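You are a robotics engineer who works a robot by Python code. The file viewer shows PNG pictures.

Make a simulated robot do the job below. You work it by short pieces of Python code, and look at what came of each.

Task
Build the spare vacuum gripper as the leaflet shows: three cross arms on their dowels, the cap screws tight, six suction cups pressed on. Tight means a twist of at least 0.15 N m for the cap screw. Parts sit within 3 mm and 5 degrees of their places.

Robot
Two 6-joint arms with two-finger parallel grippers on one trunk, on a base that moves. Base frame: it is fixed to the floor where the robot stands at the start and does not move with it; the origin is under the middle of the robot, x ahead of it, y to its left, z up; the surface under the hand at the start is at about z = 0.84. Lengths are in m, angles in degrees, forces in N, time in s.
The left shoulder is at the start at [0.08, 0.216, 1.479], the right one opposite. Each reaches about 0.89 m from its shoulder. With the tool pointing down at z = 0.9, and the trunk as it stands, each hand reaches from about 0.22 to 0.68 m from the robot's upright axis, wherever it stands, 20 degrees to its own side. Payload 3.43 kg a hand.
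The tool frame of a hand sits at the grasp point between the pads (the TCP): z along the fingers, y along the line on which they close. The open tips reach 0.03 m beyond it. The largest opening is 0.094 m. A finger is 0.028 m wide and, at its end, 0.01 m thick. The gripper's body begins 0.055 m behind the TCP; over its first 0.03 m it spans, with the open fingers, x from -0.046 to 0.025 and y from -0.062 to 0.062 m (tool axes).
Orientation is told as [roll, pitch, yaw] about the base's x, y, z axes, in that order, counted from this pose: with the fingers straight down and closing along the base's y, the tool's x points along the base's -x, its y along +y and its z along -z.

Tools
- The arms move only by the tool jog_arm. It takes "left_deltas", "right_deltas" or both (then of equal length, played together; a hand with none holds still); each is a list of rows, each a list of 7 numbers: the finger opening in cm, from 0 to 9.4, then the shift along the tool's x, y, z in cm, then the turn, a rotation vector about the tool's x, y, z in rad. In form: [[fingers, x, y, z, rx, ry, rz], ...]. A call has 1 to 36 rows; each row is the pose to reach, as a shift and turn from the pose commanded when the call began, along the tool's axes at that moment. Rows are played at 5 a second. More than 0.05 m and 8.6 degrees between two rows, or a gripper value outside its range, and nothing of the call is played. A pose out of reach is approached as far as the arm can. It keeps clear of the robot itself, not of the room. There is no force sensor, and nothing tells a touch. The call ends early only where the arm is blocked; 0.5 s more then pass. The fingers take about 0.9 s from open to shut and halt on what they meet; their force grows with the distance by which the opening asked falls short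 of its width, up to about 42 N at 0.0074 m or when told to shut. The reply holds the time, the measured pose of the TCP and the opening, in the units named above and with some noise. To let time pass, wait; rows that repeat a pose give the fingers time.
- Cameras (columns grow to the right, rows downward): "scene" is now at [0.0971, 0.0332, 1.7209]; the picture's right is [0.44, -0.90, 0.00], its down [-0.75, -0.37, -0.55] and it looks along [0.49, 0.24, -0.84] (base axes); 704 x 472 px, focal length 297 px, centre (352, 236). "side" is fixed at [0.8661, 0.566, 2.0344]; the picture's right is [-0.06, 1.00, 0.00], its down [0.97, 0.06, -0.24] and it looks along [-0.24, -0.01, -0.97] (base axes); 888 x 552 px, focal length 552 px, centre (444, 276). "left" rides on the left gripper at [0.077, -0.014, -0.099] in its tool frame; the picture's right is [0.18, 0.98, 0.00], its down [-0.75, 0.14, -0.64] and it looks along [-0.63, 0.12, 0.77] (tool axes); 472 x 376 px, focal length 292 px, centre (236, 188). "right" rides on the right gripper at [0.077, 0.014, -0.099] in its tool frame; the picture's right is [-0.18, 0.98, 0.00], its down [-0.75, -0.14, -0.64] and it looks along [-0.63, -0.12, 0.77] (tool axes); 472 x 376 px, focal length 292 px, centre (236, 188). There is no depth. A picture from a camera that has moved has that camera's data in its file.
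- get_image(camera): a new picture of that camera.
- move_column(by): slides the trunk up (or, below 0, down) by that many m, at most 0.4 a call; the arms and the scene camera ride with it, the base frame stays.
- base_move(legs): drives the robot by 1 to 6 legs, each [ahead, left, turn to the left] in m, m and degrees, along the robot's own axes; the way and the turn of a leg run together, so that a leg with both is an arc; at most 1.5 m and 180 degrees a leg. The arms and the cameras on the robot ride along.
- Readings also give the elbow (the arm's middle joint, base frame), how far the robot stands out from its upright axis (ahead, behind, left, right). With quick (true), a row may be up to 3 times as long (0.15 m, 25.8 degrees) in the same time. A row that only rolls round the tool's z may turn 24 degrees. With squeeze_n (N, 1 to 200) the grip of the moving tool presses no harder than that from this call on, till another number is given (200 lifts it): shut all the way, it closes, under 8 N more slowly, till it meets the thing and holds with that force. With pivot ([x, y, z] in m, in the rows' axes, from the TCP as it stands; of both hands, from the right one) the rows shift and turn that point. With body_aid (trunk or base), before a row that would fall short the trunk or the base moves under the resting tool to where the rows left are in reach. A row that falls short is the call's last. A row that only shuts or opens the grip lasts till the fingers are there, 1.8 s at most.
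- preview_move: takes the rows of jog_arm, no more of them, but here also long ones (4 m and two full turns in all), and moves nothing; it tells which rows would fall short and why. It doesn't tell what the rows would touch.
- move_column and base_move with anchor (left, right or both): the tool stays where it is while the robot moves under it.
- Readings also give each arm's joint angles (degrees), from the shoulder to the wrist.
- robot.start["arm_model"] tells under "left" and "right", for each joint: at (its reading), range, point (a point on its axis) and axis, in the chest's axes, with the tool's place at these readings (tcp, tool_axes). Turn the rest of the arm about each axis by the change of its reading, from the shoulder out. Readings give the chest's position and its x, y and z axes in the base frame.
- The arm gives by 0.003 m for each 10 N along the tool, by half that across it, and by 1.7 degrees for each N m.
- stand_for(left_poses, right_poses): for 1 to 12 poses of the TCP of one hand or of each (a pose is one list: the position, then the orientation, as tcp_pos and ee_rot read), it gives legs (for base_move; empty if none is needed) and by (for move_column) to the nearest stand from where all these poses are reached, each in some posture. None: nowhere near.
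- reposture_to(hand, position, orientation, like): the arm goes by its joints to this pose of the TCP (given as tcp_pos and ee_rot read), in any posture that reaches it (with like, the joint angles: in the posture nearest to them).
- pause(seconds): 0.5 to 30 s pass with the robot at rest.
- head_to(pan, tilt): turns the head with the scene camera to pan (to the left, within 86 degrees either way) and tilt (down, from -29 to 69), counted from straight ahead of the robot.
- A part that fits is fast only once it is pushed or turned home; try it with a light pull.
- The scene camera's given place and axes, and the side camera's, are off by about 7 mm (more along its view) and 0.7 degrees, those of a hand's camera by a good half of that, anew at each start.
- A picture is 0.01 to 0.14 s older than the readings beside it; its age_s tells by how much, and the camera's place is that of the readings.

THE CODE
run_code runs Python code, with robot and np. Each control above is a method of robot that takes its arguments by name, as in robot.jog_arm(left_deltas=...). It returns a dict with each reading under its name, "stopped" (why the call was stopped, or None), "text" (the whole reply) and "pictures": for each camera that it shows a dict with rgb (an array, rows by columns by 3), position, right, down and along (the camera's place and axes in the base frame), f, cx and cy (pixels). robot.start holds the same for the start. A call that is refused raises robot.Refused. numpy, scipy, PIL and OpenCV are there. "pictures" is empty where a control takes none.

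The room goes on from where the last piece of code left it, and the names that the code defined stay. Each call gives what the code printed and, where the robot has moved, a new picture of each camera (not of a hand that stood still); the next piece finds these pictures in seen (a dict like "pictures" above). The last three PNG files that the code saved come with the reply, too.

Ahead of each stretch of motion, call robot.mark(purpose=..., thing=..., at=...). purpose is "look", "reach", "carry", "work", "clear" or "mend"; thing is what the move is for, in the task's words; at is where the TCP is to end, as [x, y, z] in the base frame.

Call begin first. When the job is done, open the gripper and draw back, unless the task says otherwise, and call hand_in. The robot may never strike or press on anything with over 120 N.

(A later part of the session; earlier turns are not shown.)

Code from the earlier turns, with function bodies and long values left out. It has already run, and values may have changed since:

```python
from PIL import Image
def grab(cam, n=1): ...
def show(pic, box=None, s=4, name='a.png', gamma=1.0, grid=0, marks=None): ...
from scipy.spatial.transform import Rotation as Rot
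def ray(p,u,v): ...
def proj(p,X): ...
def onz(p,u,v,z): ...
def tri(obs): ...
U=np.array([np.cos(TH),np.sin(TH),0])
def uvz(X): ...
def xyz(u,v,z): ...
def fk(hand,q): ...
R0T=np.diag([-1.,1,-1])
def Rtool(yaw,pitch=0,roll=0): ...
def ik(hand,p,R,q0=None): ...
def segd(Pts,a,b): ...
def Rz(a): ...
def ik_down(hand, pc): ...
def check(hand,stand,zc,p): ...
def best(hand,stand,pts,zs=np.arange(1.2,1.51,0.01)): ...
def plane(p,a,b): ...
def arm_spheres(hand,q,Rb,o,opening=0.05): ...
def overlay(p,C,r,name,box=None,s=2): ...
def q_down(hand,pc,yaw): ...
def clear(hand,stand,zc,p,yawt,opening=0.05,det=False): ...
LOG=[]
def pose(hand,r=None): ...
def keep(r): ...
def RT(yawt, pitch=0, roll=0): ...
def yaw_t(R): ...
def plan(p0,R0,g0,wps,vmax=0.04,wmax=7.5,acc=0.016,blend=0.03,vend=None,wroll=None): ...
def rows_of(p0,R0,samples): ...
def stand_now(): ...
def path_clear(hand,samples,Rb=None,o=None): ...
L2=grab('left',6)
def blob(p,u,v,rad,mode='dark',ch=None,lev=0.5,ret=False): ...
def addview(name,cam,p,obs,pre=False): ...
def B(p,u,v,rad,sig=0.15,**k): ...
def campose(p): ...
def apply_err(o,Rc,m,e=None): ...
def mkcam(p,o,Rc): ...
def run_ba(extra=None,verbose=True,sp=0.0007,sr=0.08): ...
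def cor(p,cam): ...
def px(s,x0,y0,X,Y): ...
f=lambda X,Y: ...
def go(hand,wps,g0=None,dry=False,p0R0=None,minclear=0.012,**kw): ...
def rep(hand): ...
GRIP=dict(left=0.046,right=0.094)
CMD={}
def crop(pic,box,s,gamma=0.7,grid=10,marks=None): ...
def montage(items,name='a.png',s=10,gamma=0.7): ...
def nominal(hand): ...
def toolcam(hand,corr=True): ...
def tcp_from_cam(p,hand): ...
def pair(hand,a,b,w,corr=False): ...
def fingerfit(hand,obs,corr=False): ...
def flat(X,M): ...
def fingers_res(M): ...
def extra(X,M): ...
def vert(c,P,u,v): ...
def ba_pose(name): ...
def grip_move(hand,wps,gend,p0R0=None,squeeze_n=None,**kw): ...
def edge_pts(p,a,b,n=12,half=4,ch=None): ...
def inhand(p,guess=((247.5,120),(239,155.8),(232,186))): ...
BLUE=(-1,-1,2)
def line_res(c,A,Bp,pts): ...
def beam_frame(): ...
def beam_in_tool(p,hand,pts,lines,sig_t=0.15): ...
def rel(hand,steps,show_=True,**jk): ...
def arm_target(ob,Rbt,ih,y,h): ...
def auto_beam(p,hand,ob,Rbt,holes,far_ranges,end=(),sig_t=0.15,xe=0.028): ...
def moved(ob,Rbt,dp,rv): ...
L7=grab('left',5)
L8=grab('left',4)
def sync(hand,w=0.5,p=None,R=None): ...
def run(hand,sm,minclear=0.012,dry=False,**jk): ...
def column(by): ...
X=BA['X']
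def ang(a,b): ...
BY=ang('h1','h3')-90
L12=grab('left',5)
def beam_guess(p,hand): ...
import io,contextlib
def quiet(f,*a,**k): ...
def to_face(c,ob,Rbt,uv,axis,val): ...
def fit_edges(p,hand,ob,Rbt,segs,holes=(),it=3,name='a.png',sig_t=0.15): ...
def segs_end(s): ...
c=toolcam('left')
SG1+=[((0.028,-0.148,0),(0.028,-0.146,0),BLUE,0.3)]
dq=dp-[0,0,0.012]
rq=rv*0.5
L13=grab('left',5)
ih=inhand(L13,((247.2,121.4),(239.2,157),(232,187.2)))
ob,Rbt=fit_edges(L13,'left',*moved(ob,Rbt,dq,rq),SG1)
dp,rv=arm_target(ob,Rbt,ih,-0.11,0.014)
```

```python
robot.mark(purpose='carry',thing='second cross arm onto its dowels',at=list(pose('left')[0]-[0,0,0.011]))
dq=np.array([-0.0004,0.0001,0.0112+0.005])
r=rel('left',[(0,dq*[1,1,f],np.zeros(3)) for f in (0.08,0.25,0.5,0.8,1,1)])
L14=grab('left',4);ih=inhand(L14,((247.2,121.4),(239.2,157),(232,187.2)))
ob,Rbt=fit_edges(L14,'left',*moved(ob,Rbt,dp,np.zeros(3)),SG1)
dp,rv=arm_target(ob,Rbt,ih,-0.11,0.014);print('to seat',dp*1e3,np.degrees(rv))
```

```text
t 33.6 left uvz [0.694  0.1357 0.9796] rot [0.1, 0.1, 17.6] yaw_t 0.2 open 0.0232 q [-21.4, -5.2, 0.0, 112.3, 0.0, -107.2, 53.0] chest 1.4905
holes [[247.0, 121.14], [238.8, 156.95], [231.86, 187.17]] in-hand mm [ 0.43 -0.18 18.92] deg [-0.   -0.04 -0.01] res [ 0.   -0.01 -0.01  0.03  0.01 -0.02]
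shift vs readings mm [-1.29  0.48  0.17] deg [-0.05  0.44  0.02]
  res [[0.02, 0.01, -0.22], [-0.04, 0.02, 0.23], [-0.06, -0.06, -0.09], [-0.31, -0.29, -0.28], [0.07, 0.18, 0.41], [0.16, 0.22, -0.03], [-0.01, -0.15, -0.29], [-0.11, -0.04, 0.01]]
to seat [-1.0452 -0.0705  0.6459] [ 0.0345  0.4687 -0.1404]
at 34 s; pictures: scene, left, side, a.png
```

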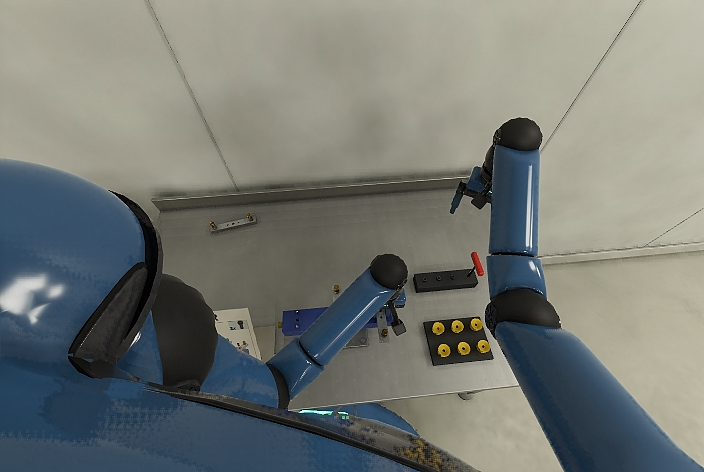

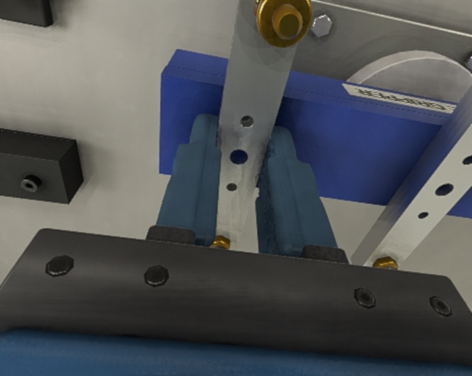

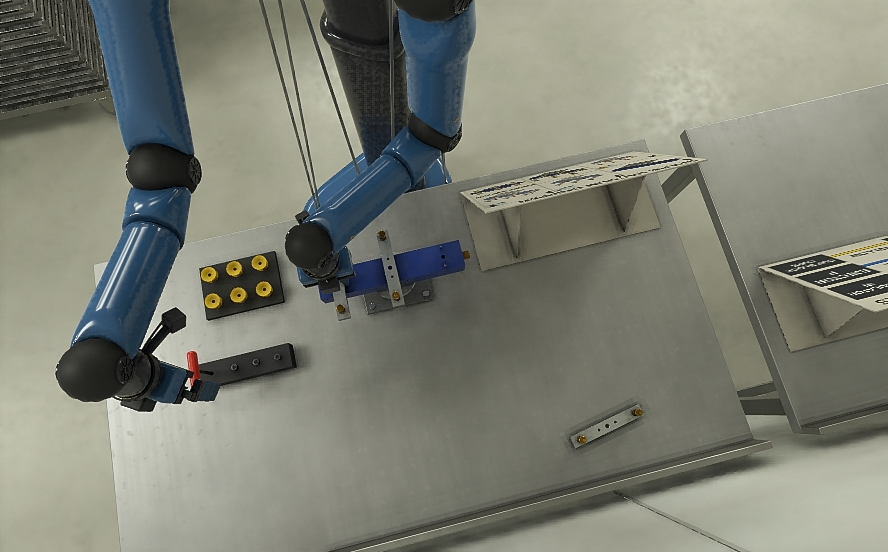

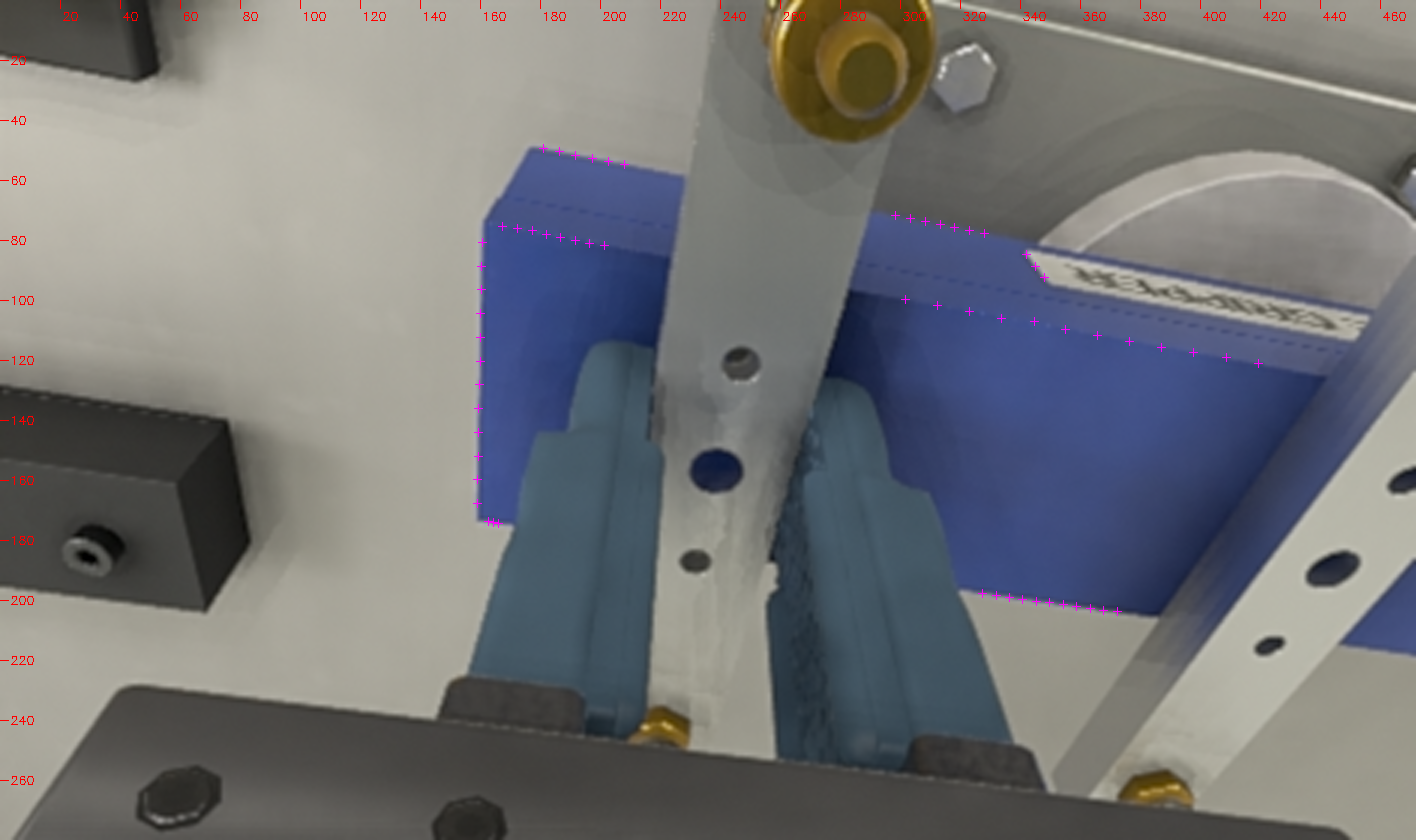

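```python
rp=np.mean([np.array(r['right_tcp_pos']) for r in LOG[-5:]],0);re=np.mean([r['right_ee_rot'] for r in LOG[-5:]],0)
CMD['right']=(rp,Rot.from_euler('xyz',re,degrees=True).as_matrix()@R0T);print(uvz(rp),re)
def spheres_at(hand,s,Rb=None,o=None):
    if Rb is None: Rb,o=stand_now()
    p,R,g=s;M=Rb.T@R@R0T
    q=q_down(hand,Rb.T@(p-o),np.degrees(np.arctan2(M[1,0],M[0,0])))
    return arm_spheres(hand,q,Rb,o,g)
def arm_arm(sl,sr,Rb=None,o=None):
    A,ra=spheres_at('left',sl,Rb,o);Bq,rb=spheres_at('right',sr,Rb,o)
    return (np.linalg.norm(A[:,None]-Bq[None],axis=2)-ra[:,None]-rb[None]).min()
def run2(sl,sr,dry=False,**jk):
    n=max(len(sl),len(sr));sl=sl+[sl[-1]]*(n-len(sl));sr=sr+[sr[-1]]*(n-len(sr))
    cl,cr=path_clear('left',sl),path_clear('right',sr);aa=min(arm_arm(a,b) for a,b in zip(sl,sr));print(cl,cr,'arm-arm',round(aa,3),sep='\n')
    kw=dict(left_deltas=rows_of(*CMD['left'],sl),right_deltas=rows_of(*CMD['right'],sr))
    if dry: print(robot.preview_move(**kw)['text']);return
    assert min(cl['clear'],cr['clear'],aa)>0.012
    r=keep(robot.jog_arm(**kw,**jk))
    for h,s in (('left',sl),('right',sr)): GRIP[h]=s[-1][2];CMD[h]=s[-1][:2];rep(h)
    return r
p0,Rr=CMD['left'];ps=p0+[0,0,0.0058];print(uvz(ps))
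a3=X['a3'];y3=ang('a3n','a3f')
sl=[(p0+(ps-p0)*0.8,Rr,0),(ps,Rr,0),(ps,Rr,0.046)]
sl+=plan(ps,Rr,0.046,[(ps+[0,0,0.03],Rr,0.046),(xyz(0.86,0.16,1.02),RT(5),0.046),(xyz(1.03,0.32,1.035),RT(45),0.046),(np.r_[a3[:2],1.0455],RT(y3),0.046)],blend=0.035,vmax=0.046,wmax=8)
sr=[(*CMD['right'],0.094)]*8+plan(*CMD['right'],0.094,[(xyz(0.808,-0.032,1.105),RT(90),0.03)],wmax=8)
Rb,o=stand_now();o2=o+[0,0,-0.165]
lo=lambda s:(s[0]+[0,0,-0.165],s[1],s[2])
print('low',path_clear('left',[lo(sl[-1])],Rb,o2),len(sl),len(sr))
run2(sl,sr,dry=True)
```

```text
[ 0.8528 -0.108   1.1594] [ -0.1   -0.08 -14.  ]
[0.6934 0.1362 0.98  ]
low {'n': 1, 'clear': np.float64(0.039), 'row': 0, 'sph': 8, 'elbow': (25, 25), 'q6min': np.float64(-82.6), 'q7': (81, 81)} 23 26
{'n': 26, 'clear': np.float64(0.06), 'row': 11, 'sph': 12, 'elbow': (25, 115), 'q6min': np.float64(-112.7), 'q7': (39, 81)}
{'n': 26, 'clear': np.float64(0.42), 'row': 25, 'sph': 15, 'elbow': (68, 81), 'q6min': np.float64(-115.1), 'q7': (-96, 19)}
arm-arm
0.121
right hand would fall short: row 13, 14, 15, 16, 17, 18, 19, 20, 21, 22, 23 (row 13: joint 5 at its end (1 is at the shoulder); short by 0.004 m and 4.0 degrees; no clear posture reaches the last pose from here; it does with the base -0.071 m ahead and 0.071 to the left; it does with the tool turned by [4.0, -14.0, 0.0] degrees about the base axes; with body_aid the robot looks for a place from which the rows are in reach)
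at 34 s; pictures: scene, side
```

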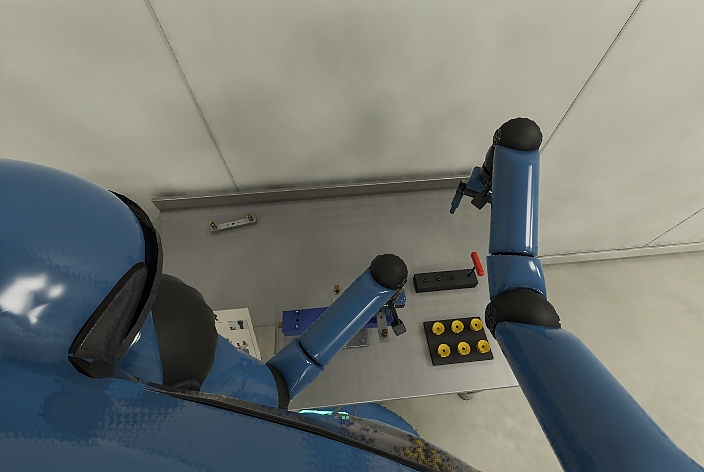

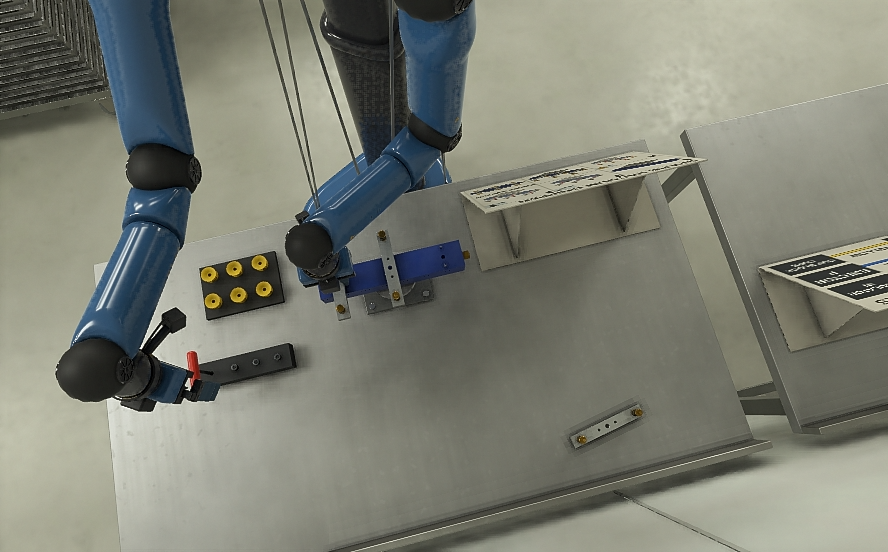

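```python
sr=[(*CMD['right'],0.094)]*5+plan(*CMD['right'],0.094,[(xyz(0.85,-0.098,1.118),RT(5),0.075),(xyz(0.818,-0.03,1.098),RT(90),0.03)],wmax=8)
print([round(path_clear('right',[s])['q6min'].item(),1) for s in sr])
run2(sl,sr,dry=True)
```

```text
[-114.3, -114.3, -114.3, -114.3, -114.3, -114.0, -113.3, -112.2, -111.2, -110.1, -109.6, -109.9, -110.3, -110.6, -110.9, -111.2, -111.5, -111.8, -112.0, -112.2, -112.4, -112.5, -112.5]
{'n': 23, 'clear': np.float64(0.06), 'row': 11, 'sph': 12, 'elbow': (25, 115), 'q6min': np.float64(-112.7), 'q7': (39, 81)}
{'n': 23, 'clear': np.float64(0.418), 'row': 22, 'sph': 15, 'elbow': (67, 78), 'q6min': np.float64(-114.3), 'q7': (-95, 19)}
arm-arm
0.121
every row is in reach
at 34 s; pictures: scene, side
```

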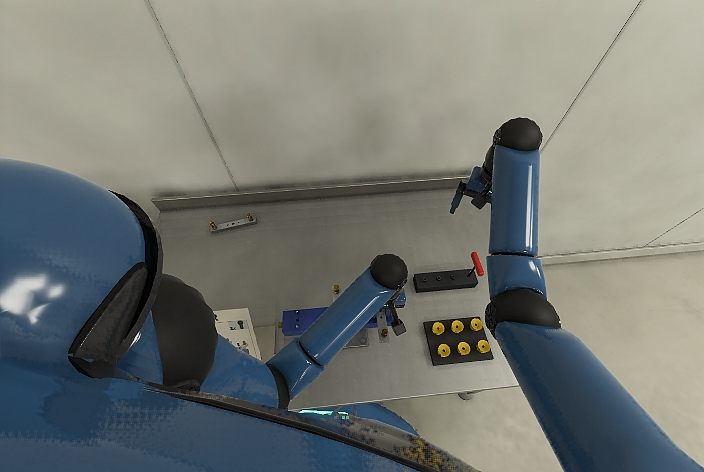

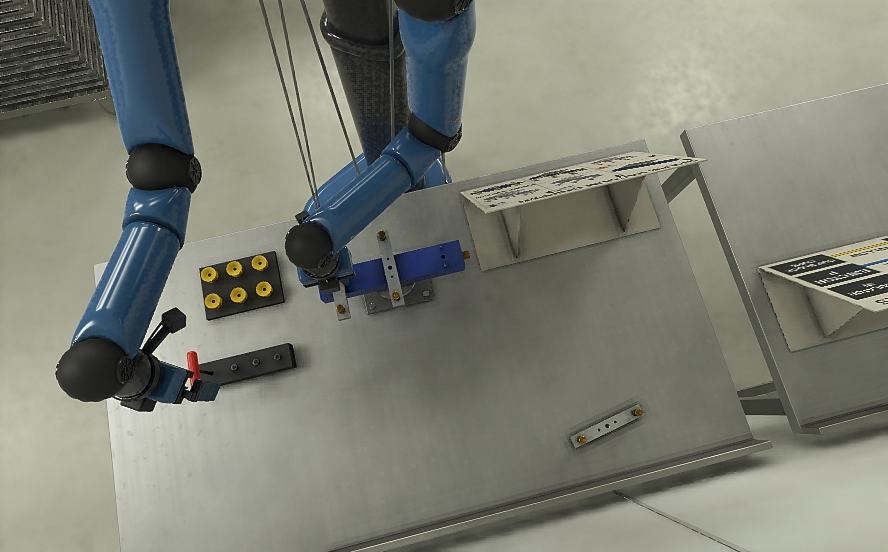

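```python
robot.mark(purpose='reach',thing='third cross arm',at=[a3[0],a3[1],0.875])
r=run2(sl,sr)
L15=grab('left',3);R3=grab('right',4)
sync('left',0.5,*tcp_from_cam(L15,'left'));sync('right',0.5,*tcp_from_cam(R3,'right'))
print(r['left_elbow'],uvz(r['left_elbow']),r['chest position'])
c=cor(L15,'left');print(proj(c,X['a3']))
Image.fromarray(crop(L15,(120,0,360,260),4,marks=[proj(c,X[k]) for k in ('a3','a3n','a3f')])).save('a.png')
```

```text
{'n': 23, 'clear': np.float64(0.06), 'row': 11, 'sph': 12, 'elbow': (25, 115), 'q6min': np.float64(-112.7), 'q7': (39, 81)}
{'n': 23, 'clear': np.float64(0.418), 'row': 22, 'sph': 15, 'elbow': (67, 78), 'q6min': np.float64(-114.3), 'q7': (-95, 19)}
arm-arm
0.121
t 38.9 left uvz [1.0987 0.606  1.0435] rot [0.2, 0.0, 118.1] yaw_t 100.7 open 0.0464 q [51.5, 56.9, 0.0, 26.5, 0.0, -83.6, 80.6] chest 1.4902
t 38.9 right uvz [ 0.8184 -0.0304  1.0977] rot [-0.1, 0.1, 107.2] yaw_t 89.8 open 0.0299 q [-26.1, 34.3, 0.0, 79.1, -0.1, -113.3, -95.2] chest 1.4902
meas-cmd mm [ 0.2  1.1 -1.7] deg [-0.06  0.21 -0.22]
meas-cmd mm [0.3 0.7 1.2] deg [-0.11 -0.13 -0.14]
[0.6196, 0.7191, 1.3232] [0.8063 0.5009 1.3232] [0.2345, 0.333, 1.4902]
[237.8261  53.6946]
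at 39 s; pictures: scene, right, left, side, a.png
```

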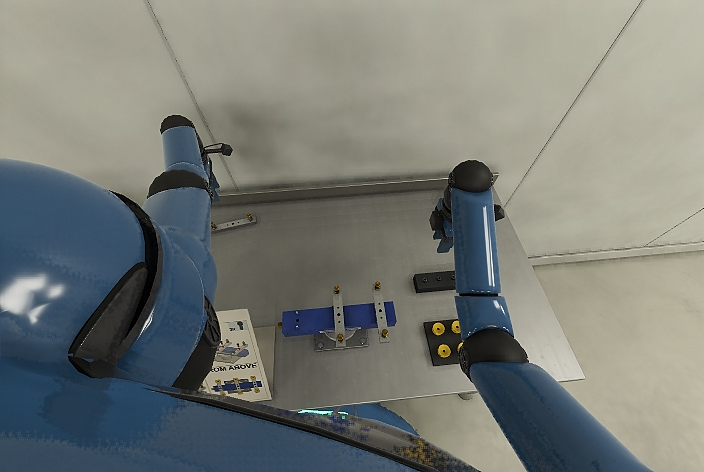

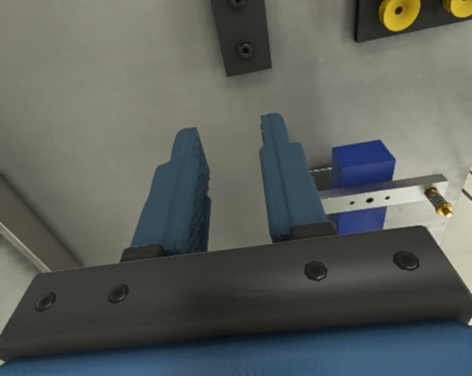

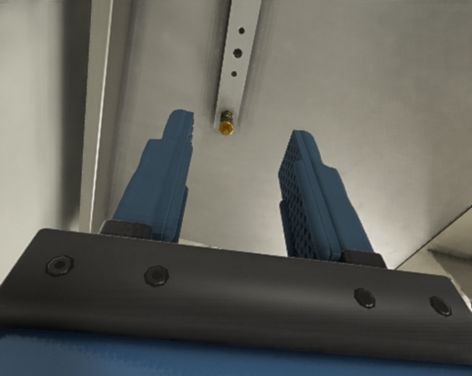

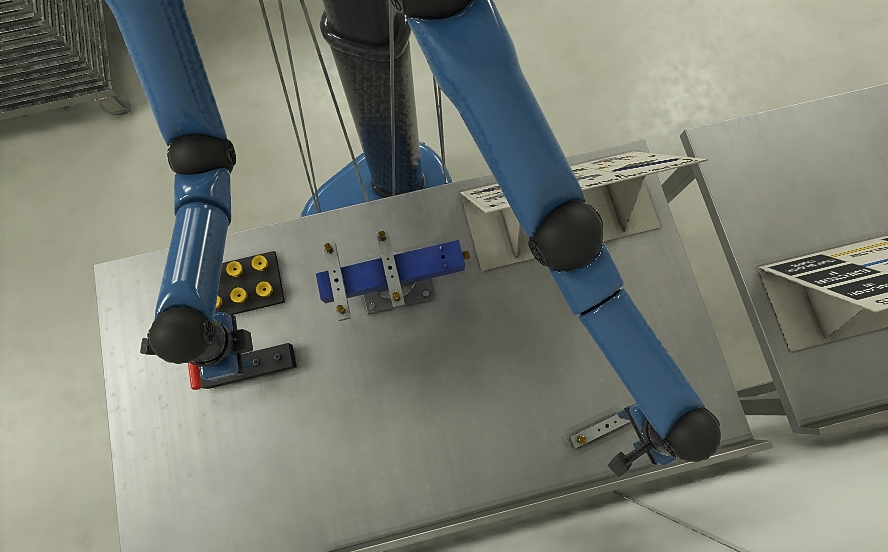

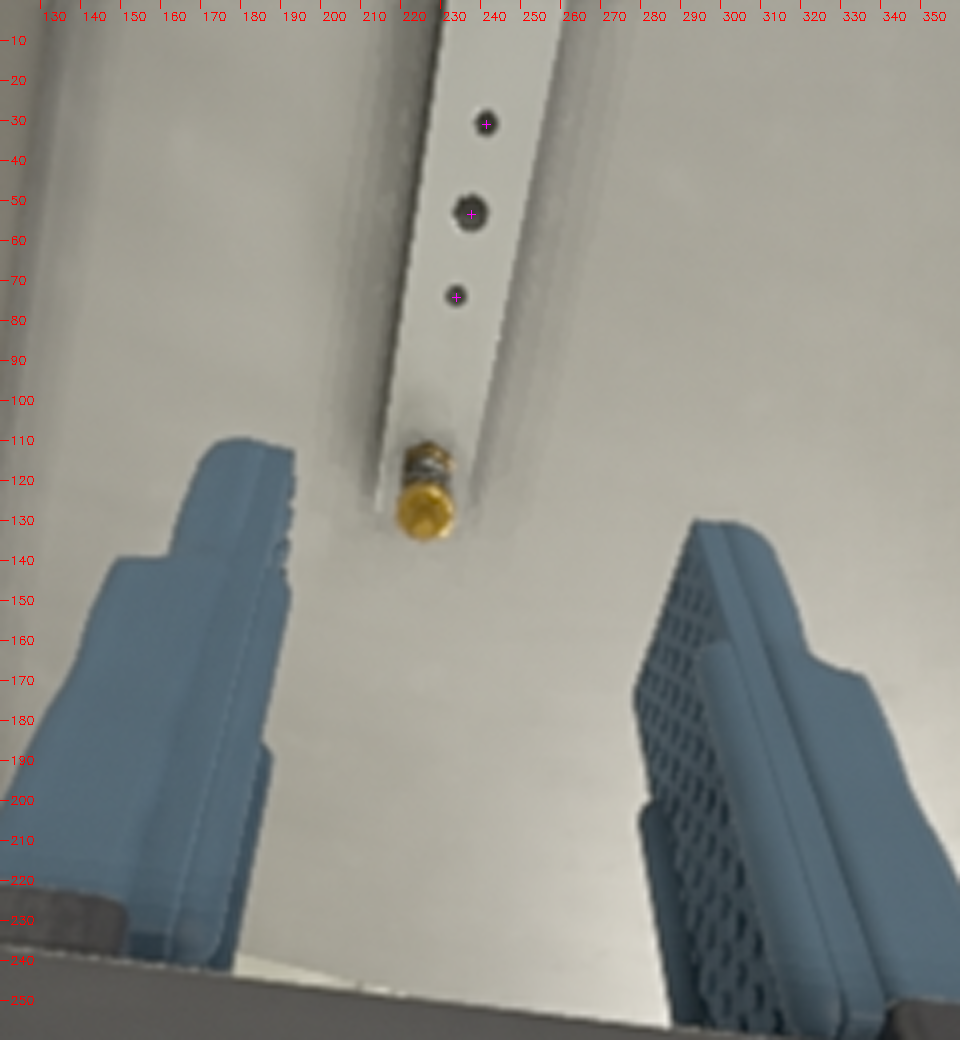

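```python
r=column(-0.163);rep('left');rep('right')
L16=grab('left',4);R4=grab('right',6)
sync('left',0.5,*tcp_from_cam(L16,'left'));sync('right',0.5,*tcp_from_cam(R4,'right'))
c=cor(L16,'left');g=[proj(c,X[k]) for k in ('a3n','a3','a3f')]
ih=inhand(L16,g)
show(R4,(120,0,400,260),5,'a.png',gamma=0.6,grid=10)
```

```text
chest 1.4902 -> 1.3259
t 41.4 left uvz [1.0999 0.6062 0.8825] rot [0.2, -0.1, 118.0] yaw_t 100.6 open 0.0464 q [51.4, 56.8, 0.0, 27.0, -0.1, -83.9, 80.6] chest 1.3259
t 41.4 right uvz [ 0.8185 -0.0303  0.9355] rot [-0.1, 0.3, 107.0] yaw_t 89.6 open 0.0299 q [-26.1, 34.4, 0.0, 79.2, -0.1, -113.4, -95.1] chest 1.3259
meas-cmd mm [-0.4 -0.   0.1] deg [ 0.06  0.1  -0.2 ]
meas-cmd mm [-0.9 -0.   0.5] deg [-0.05  0.   -0.2 ]
holes [[247.8, 110.97], [239.89, 146.08], [233.29, 176.09]] in-hand mm [ 1.32  0.27 27.37] deg [-0.   -0.09 -0.14] res [-0.02 -0.04  0.04  0.09 -0.02 -0.05]
at 41 s; pictures: scene, right, left, side, a.png
```

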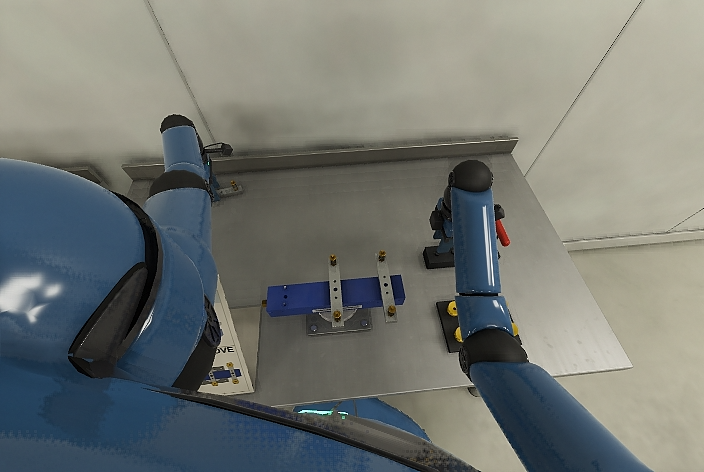

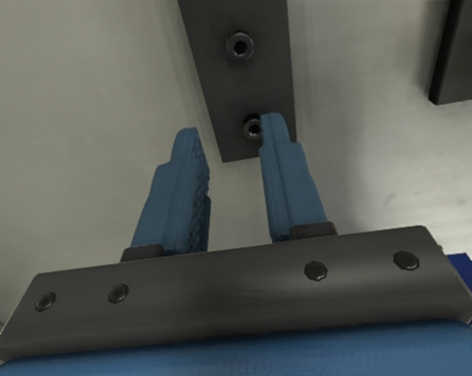

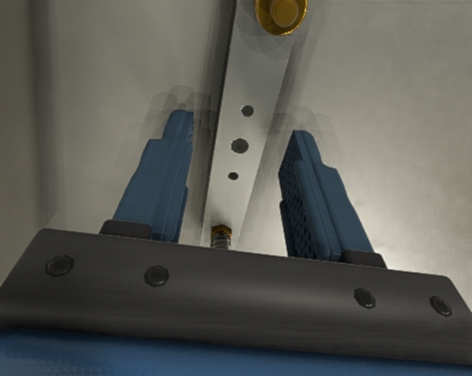

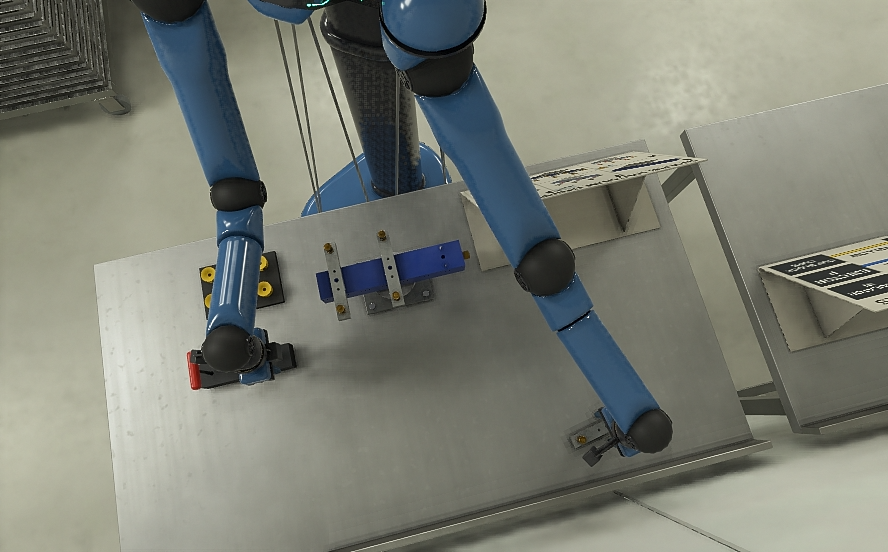

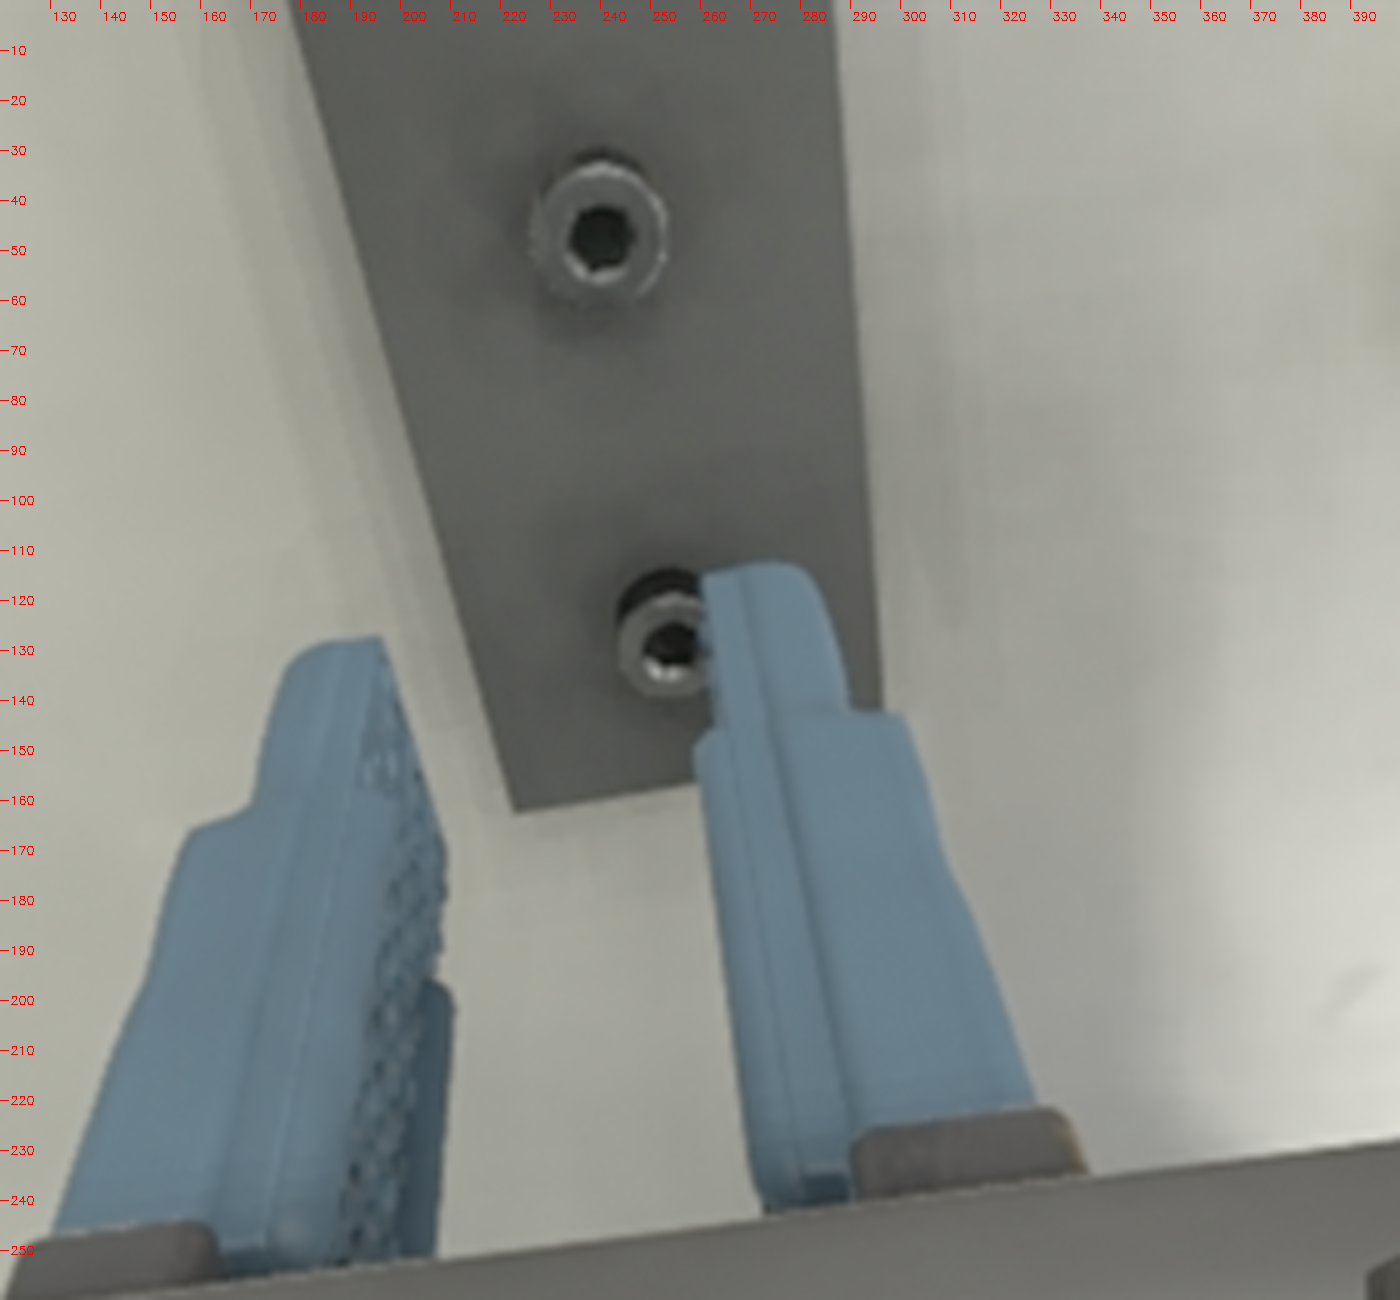

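```python
dq=np.array([0.001,0.0002,0.0078]);z3=np.zeros(3)
st=[(0.046,dq*0.55,z3),(0.046,dq,z3),(0.046,dq,z3),(0,dq,z3)]
pv=robot.preview_move(left_deltas=[[g*100]+list(map(float,d*100))+[0,0,0] for g,d,_ in st])['text'];print(pv)
if 'every row is in reach' in pv:
    r=rel('left',st)
    L17=grab('left',4);ih=inhand(L17);sync('left',0.4,*tcp_from_cam(L17,'left'))
```

```text
every row is in reach
t 44.0 left uvz [1.0985 0.6058 0.8736] rot [0.3, -0.1, 118.0] yaw_t 100.6 open 0.0232 q [51.4, 58.2, 0.0, 22.7, -0.1, -81.1, 80.6] chest 1.3259
holes [[247.77, 118.79], [239.79, 154.79], [232.63, 185.52]] in-hand mm [ 1.41  0.04 19.27] deg [-0.   -0.24 -0.14] res [ 0.07 -0.06 -0.16  0.14  0.09 -0.09]
meas-cmd mm [-0.5  0.7  1. ] deg [-0.03  0.15 -0.12]
at 44 s; pictures: scene, left, side
```

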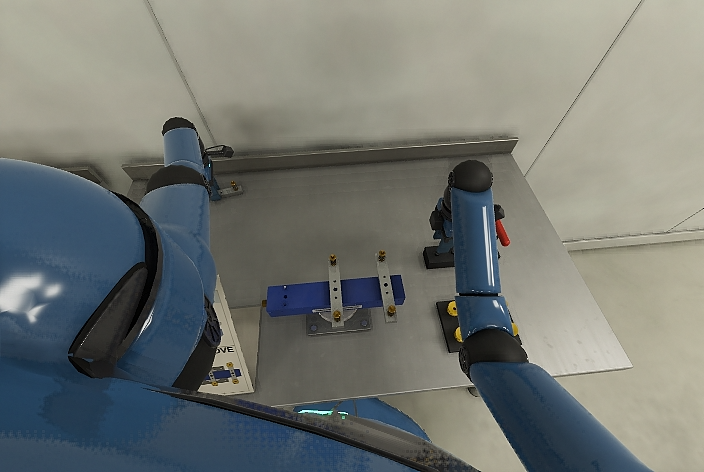

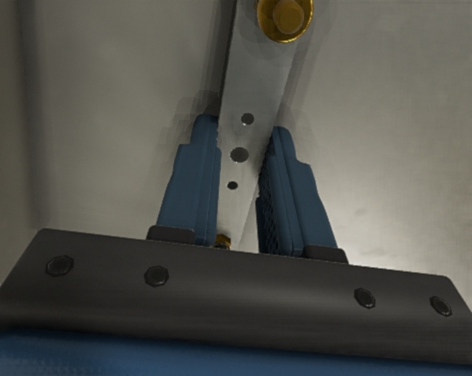

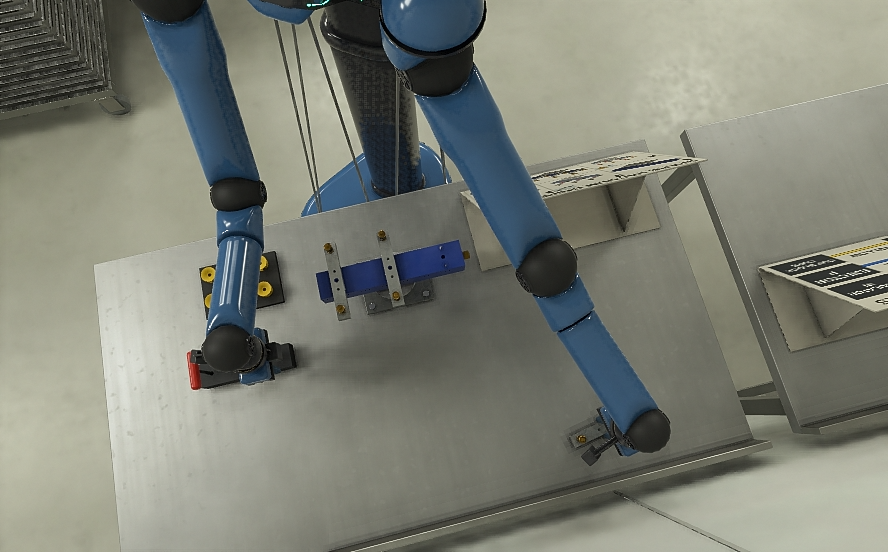

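```python
h=X['h3']
robot.mark(purpose='carry',thing='third cross arm',at=[h[0],h[1],0.979])
r=column(0.182);rep('left')
L18=grab('left',1);sync('left',0.5,*tcp_from_cam(L18,'left'))
p0,Rr=CMD['left']
hv=np.r_[h[:2],h[2]+0.014+0.0195+0.010+0.005]
sm=plan(p0,Rr,0,[(xyz(1.04,0.42,1.035),RT(55),0),(xyz(0.965,0.315,1.02),RT(18),0),(xyz(0.83,0.325,1.01),RT(BY),0),(hv+0.03*U+[0,0,0.006],RT(BY),0),(hv,RT(BY),0)],blend=0.03,vmax=0.045,wmax=8,vend=0.003)
sm+=[sm[-1]]*2
r=run('left',sm)
L19=grab('left',5);sync('left',0.0);print(uvz(tcp_from_cam(L19,'left')[0]))
G3=((247.7,118.8),(239.6,155),(232.5,185.4))
ih=inhand(L19,G3)
SG3=segs_end(1);SG3[0]=((0.028,0.068,0),(0.028,0.03,0),BLUE,0.15);SG3[1]=((0.002,0.15,0),(-0.025,0.15,0),BLUE,0.15)
ob,Rbt=fit_edges(L19,'left',*beam_guess(L19,'left'),SG3)
dp,rv=arm_target(ob,Rbt,ih,0.11,0.014);print('to seat',dp*1e3,np.degrees(rv))
```

```text
chest 1.3259 -> 1.5064
t 46.9 left uvz [1.1003 0.6064 1.0548] rot [0.2, -0.1, 118.0] yaw_t 100.6 open 0.0232 q [51.4, 57.7, 0.0, 23.7, -0.1, -81.6, 80.6] chest 1.5064
meas-cmd mm [ 1.   0.4 -2.5] deg [-0.01  0.12 -0.  ]
{'n': 22, 'clear': np.float64(0.021), 'row': 19, 'sph': 41, 'elbow': (33, 129), 'q6min': np.float64(-109.6), 'q7': (10, 79)}
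t 51.0 left uvz [0.6974 0.3525 0.9937] rot [0.0, -0.2, 18.0] yaw_t 0.6 open 0.0232 q [20.8, -25.1, 0.0, 128.5, -0.1, -103.2, 11.2] chest 1.5061
meas-cmd mm [ 4.7 -2.3 -0.8] deg [ 0.06 -0.19  0.37]
[0.6965 0.3528 0.9937]
holes [[247.61, 118.64], [239.39, 154.92], [232.49, 185.42]] in-hand mm [ 1.68 -0.12 18.84] deg [ 0.    0.01 -0.16] res [-0.    0.    0.01 -0.01 -0.    0.  ]
shift vs readings mm [0.55 0.52 1.09] deg [ 0.01  0.26 -0.1 ]
  res [[0.09, 0.06, 0.05], [-0.32, 0.02, -0.15], [0.09, -0.15, -1.51], [0.25, 0.23, 0.19], [0.28, 0.1, -0.04], [-0.16, -0.35, -0.33], [-0.18, -0.09, 0.04]]
to seat [ 2.3363  2.6956 15.9428] [0.1223 0.4476 0.5613]
at 51 s; pictures: scene, right, left, side, a.png
```

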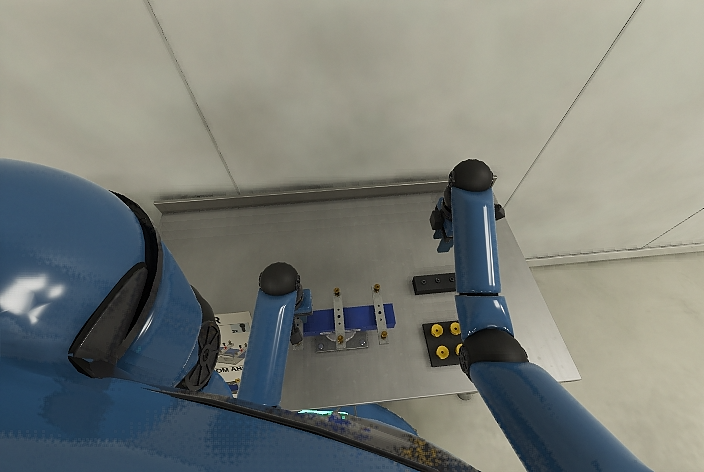

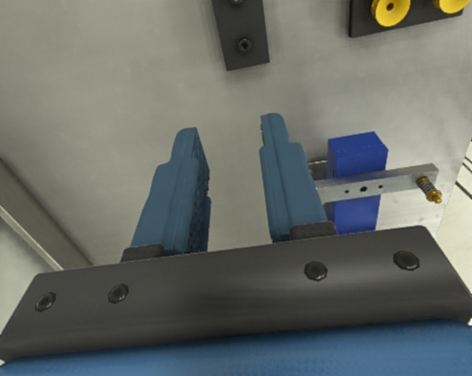

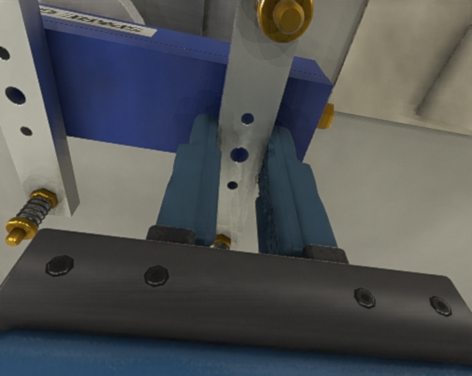

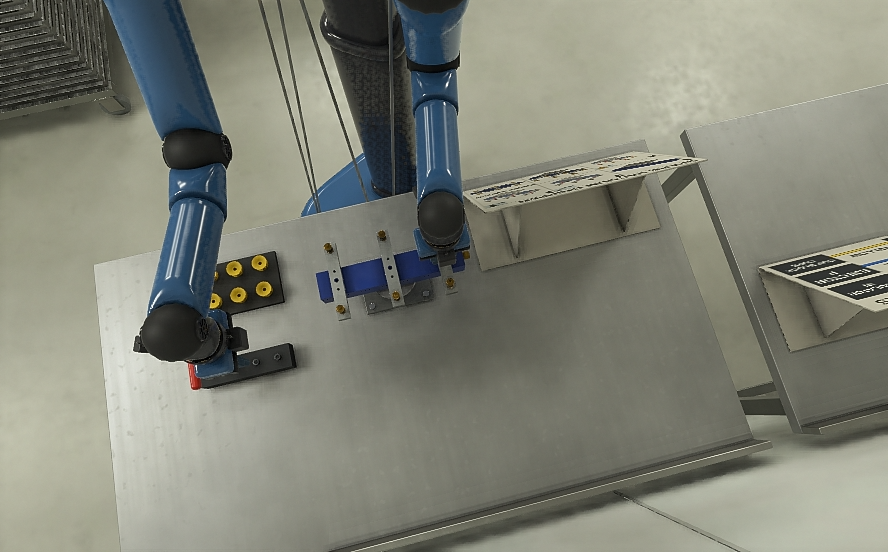

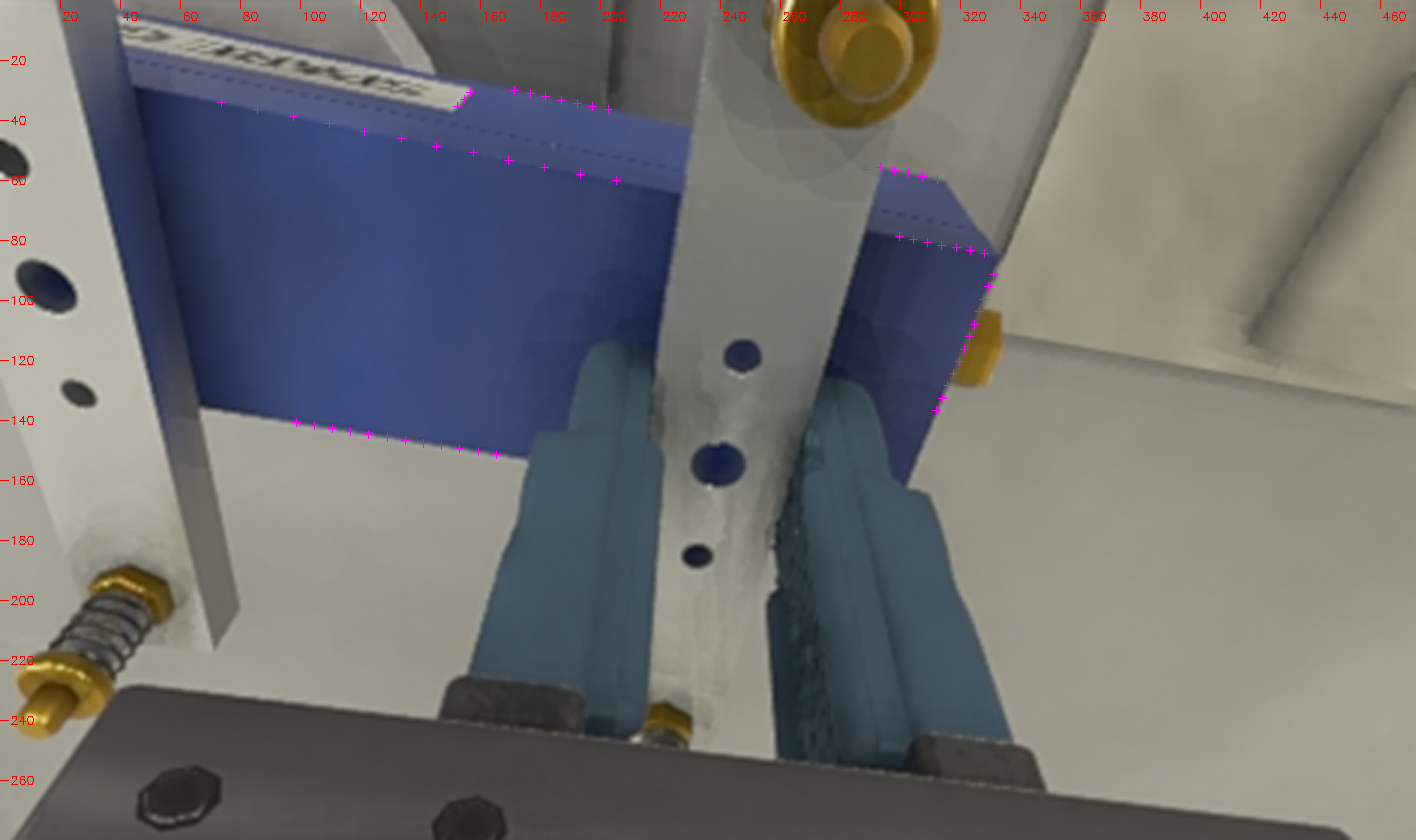

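```python
SG3[2]=((-0.028,0.147,-0.0402),(-0.028,0.139,-0.0402),BLUE,0.25)
SG3[1]=((0.012,0.15,0),(-0.025,0.15,0),BLUE,0.15)
H2=[((0.0002,0,0.014),0.0043,0.5),((0.0192,0,0.014),0.0027,0.5)]
ob,Rbt=fit_edges(L19,'left',ob,Rbt,SG3,H2)
dp,rv=arm_target(ob,Rbt,ih,0.11,0.014);print('to seat',dp*1e3,np.degrees(rv))
dq=dp-[0,0,0.0125];dq[:2]*=0.85;rq=rv*0.6
r=rel('left',[(0,dq*0.7,rq*0.7),(0,dq,rq),(0,dq,rq),(0,dq,rq)])
L20=grab('left',5);ih=inhand(L20,G3)
ob,Rbt=fit_edges(L20,'left',*moved(ob,Rbt,dq,rq),SG3,H2)
dp,rv=arm_target(ob,Rbt,ih,0.11,0.014);print('to seat',dp*1e3,np.degrees(rv))
```

```text
shift vs readings mm [0.39 0.57 1.23] deg [-0.03  0.35 -0.03]
  res [[-0.35, -0.02], [-0.28, -0.32], [-0.0, 0.0, 0.02], [-0.33, -0.0, -0.04], [-0.1, -0.09, -0.05], [0.2, 0.2, 0.18], [0.17, 0.0, -0.13], [-0.11, -0.22, -0.08], [-0.28, -0.17, -0.02]]
to seat [ 2.2417  2.773  16.1747] [0.169  0.537  0.5011]
t 51.3 left uvz [0.698  0.3525 0.9936] rot [0.0, -0.1, 18.0] yaw_t 0.6 open 0.0232 q [20.8, -25.1, 0.0, 128.4, -0.1, -103.2, 11.1] chest 1.5061
holes [[247.58, 118.65], [239.37, 154.95], [232.49, 185.41]] in-hand mm [ 1.67 -0.13 18.85] deg [ 0.    0.03 -0.18] res [-0.    0.01  0.   -0.02 -0.    0.01]
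shift vs readings mm [ 0.37  0.52 -0.05] deg [ 0.27  1.31 -0.12]
  res [[-0.23, 1.19], [0.01, 0.16], [0.46, 0.25, 0.14], [0.06, 0.11, -0.19], [0.29, 0.33, 0.34], [0.36, 0.31, 0.26], [-0.93, -0.29, -0.01], [-0.95, -1.16, -0.94], [-0.82, -0.43, -0.12]]
to seat [ 1.6186  2.3818 15.8305] [-0.1065  1.3919  0.5791]
at 51 s; pictures: scene, side, a.png
```

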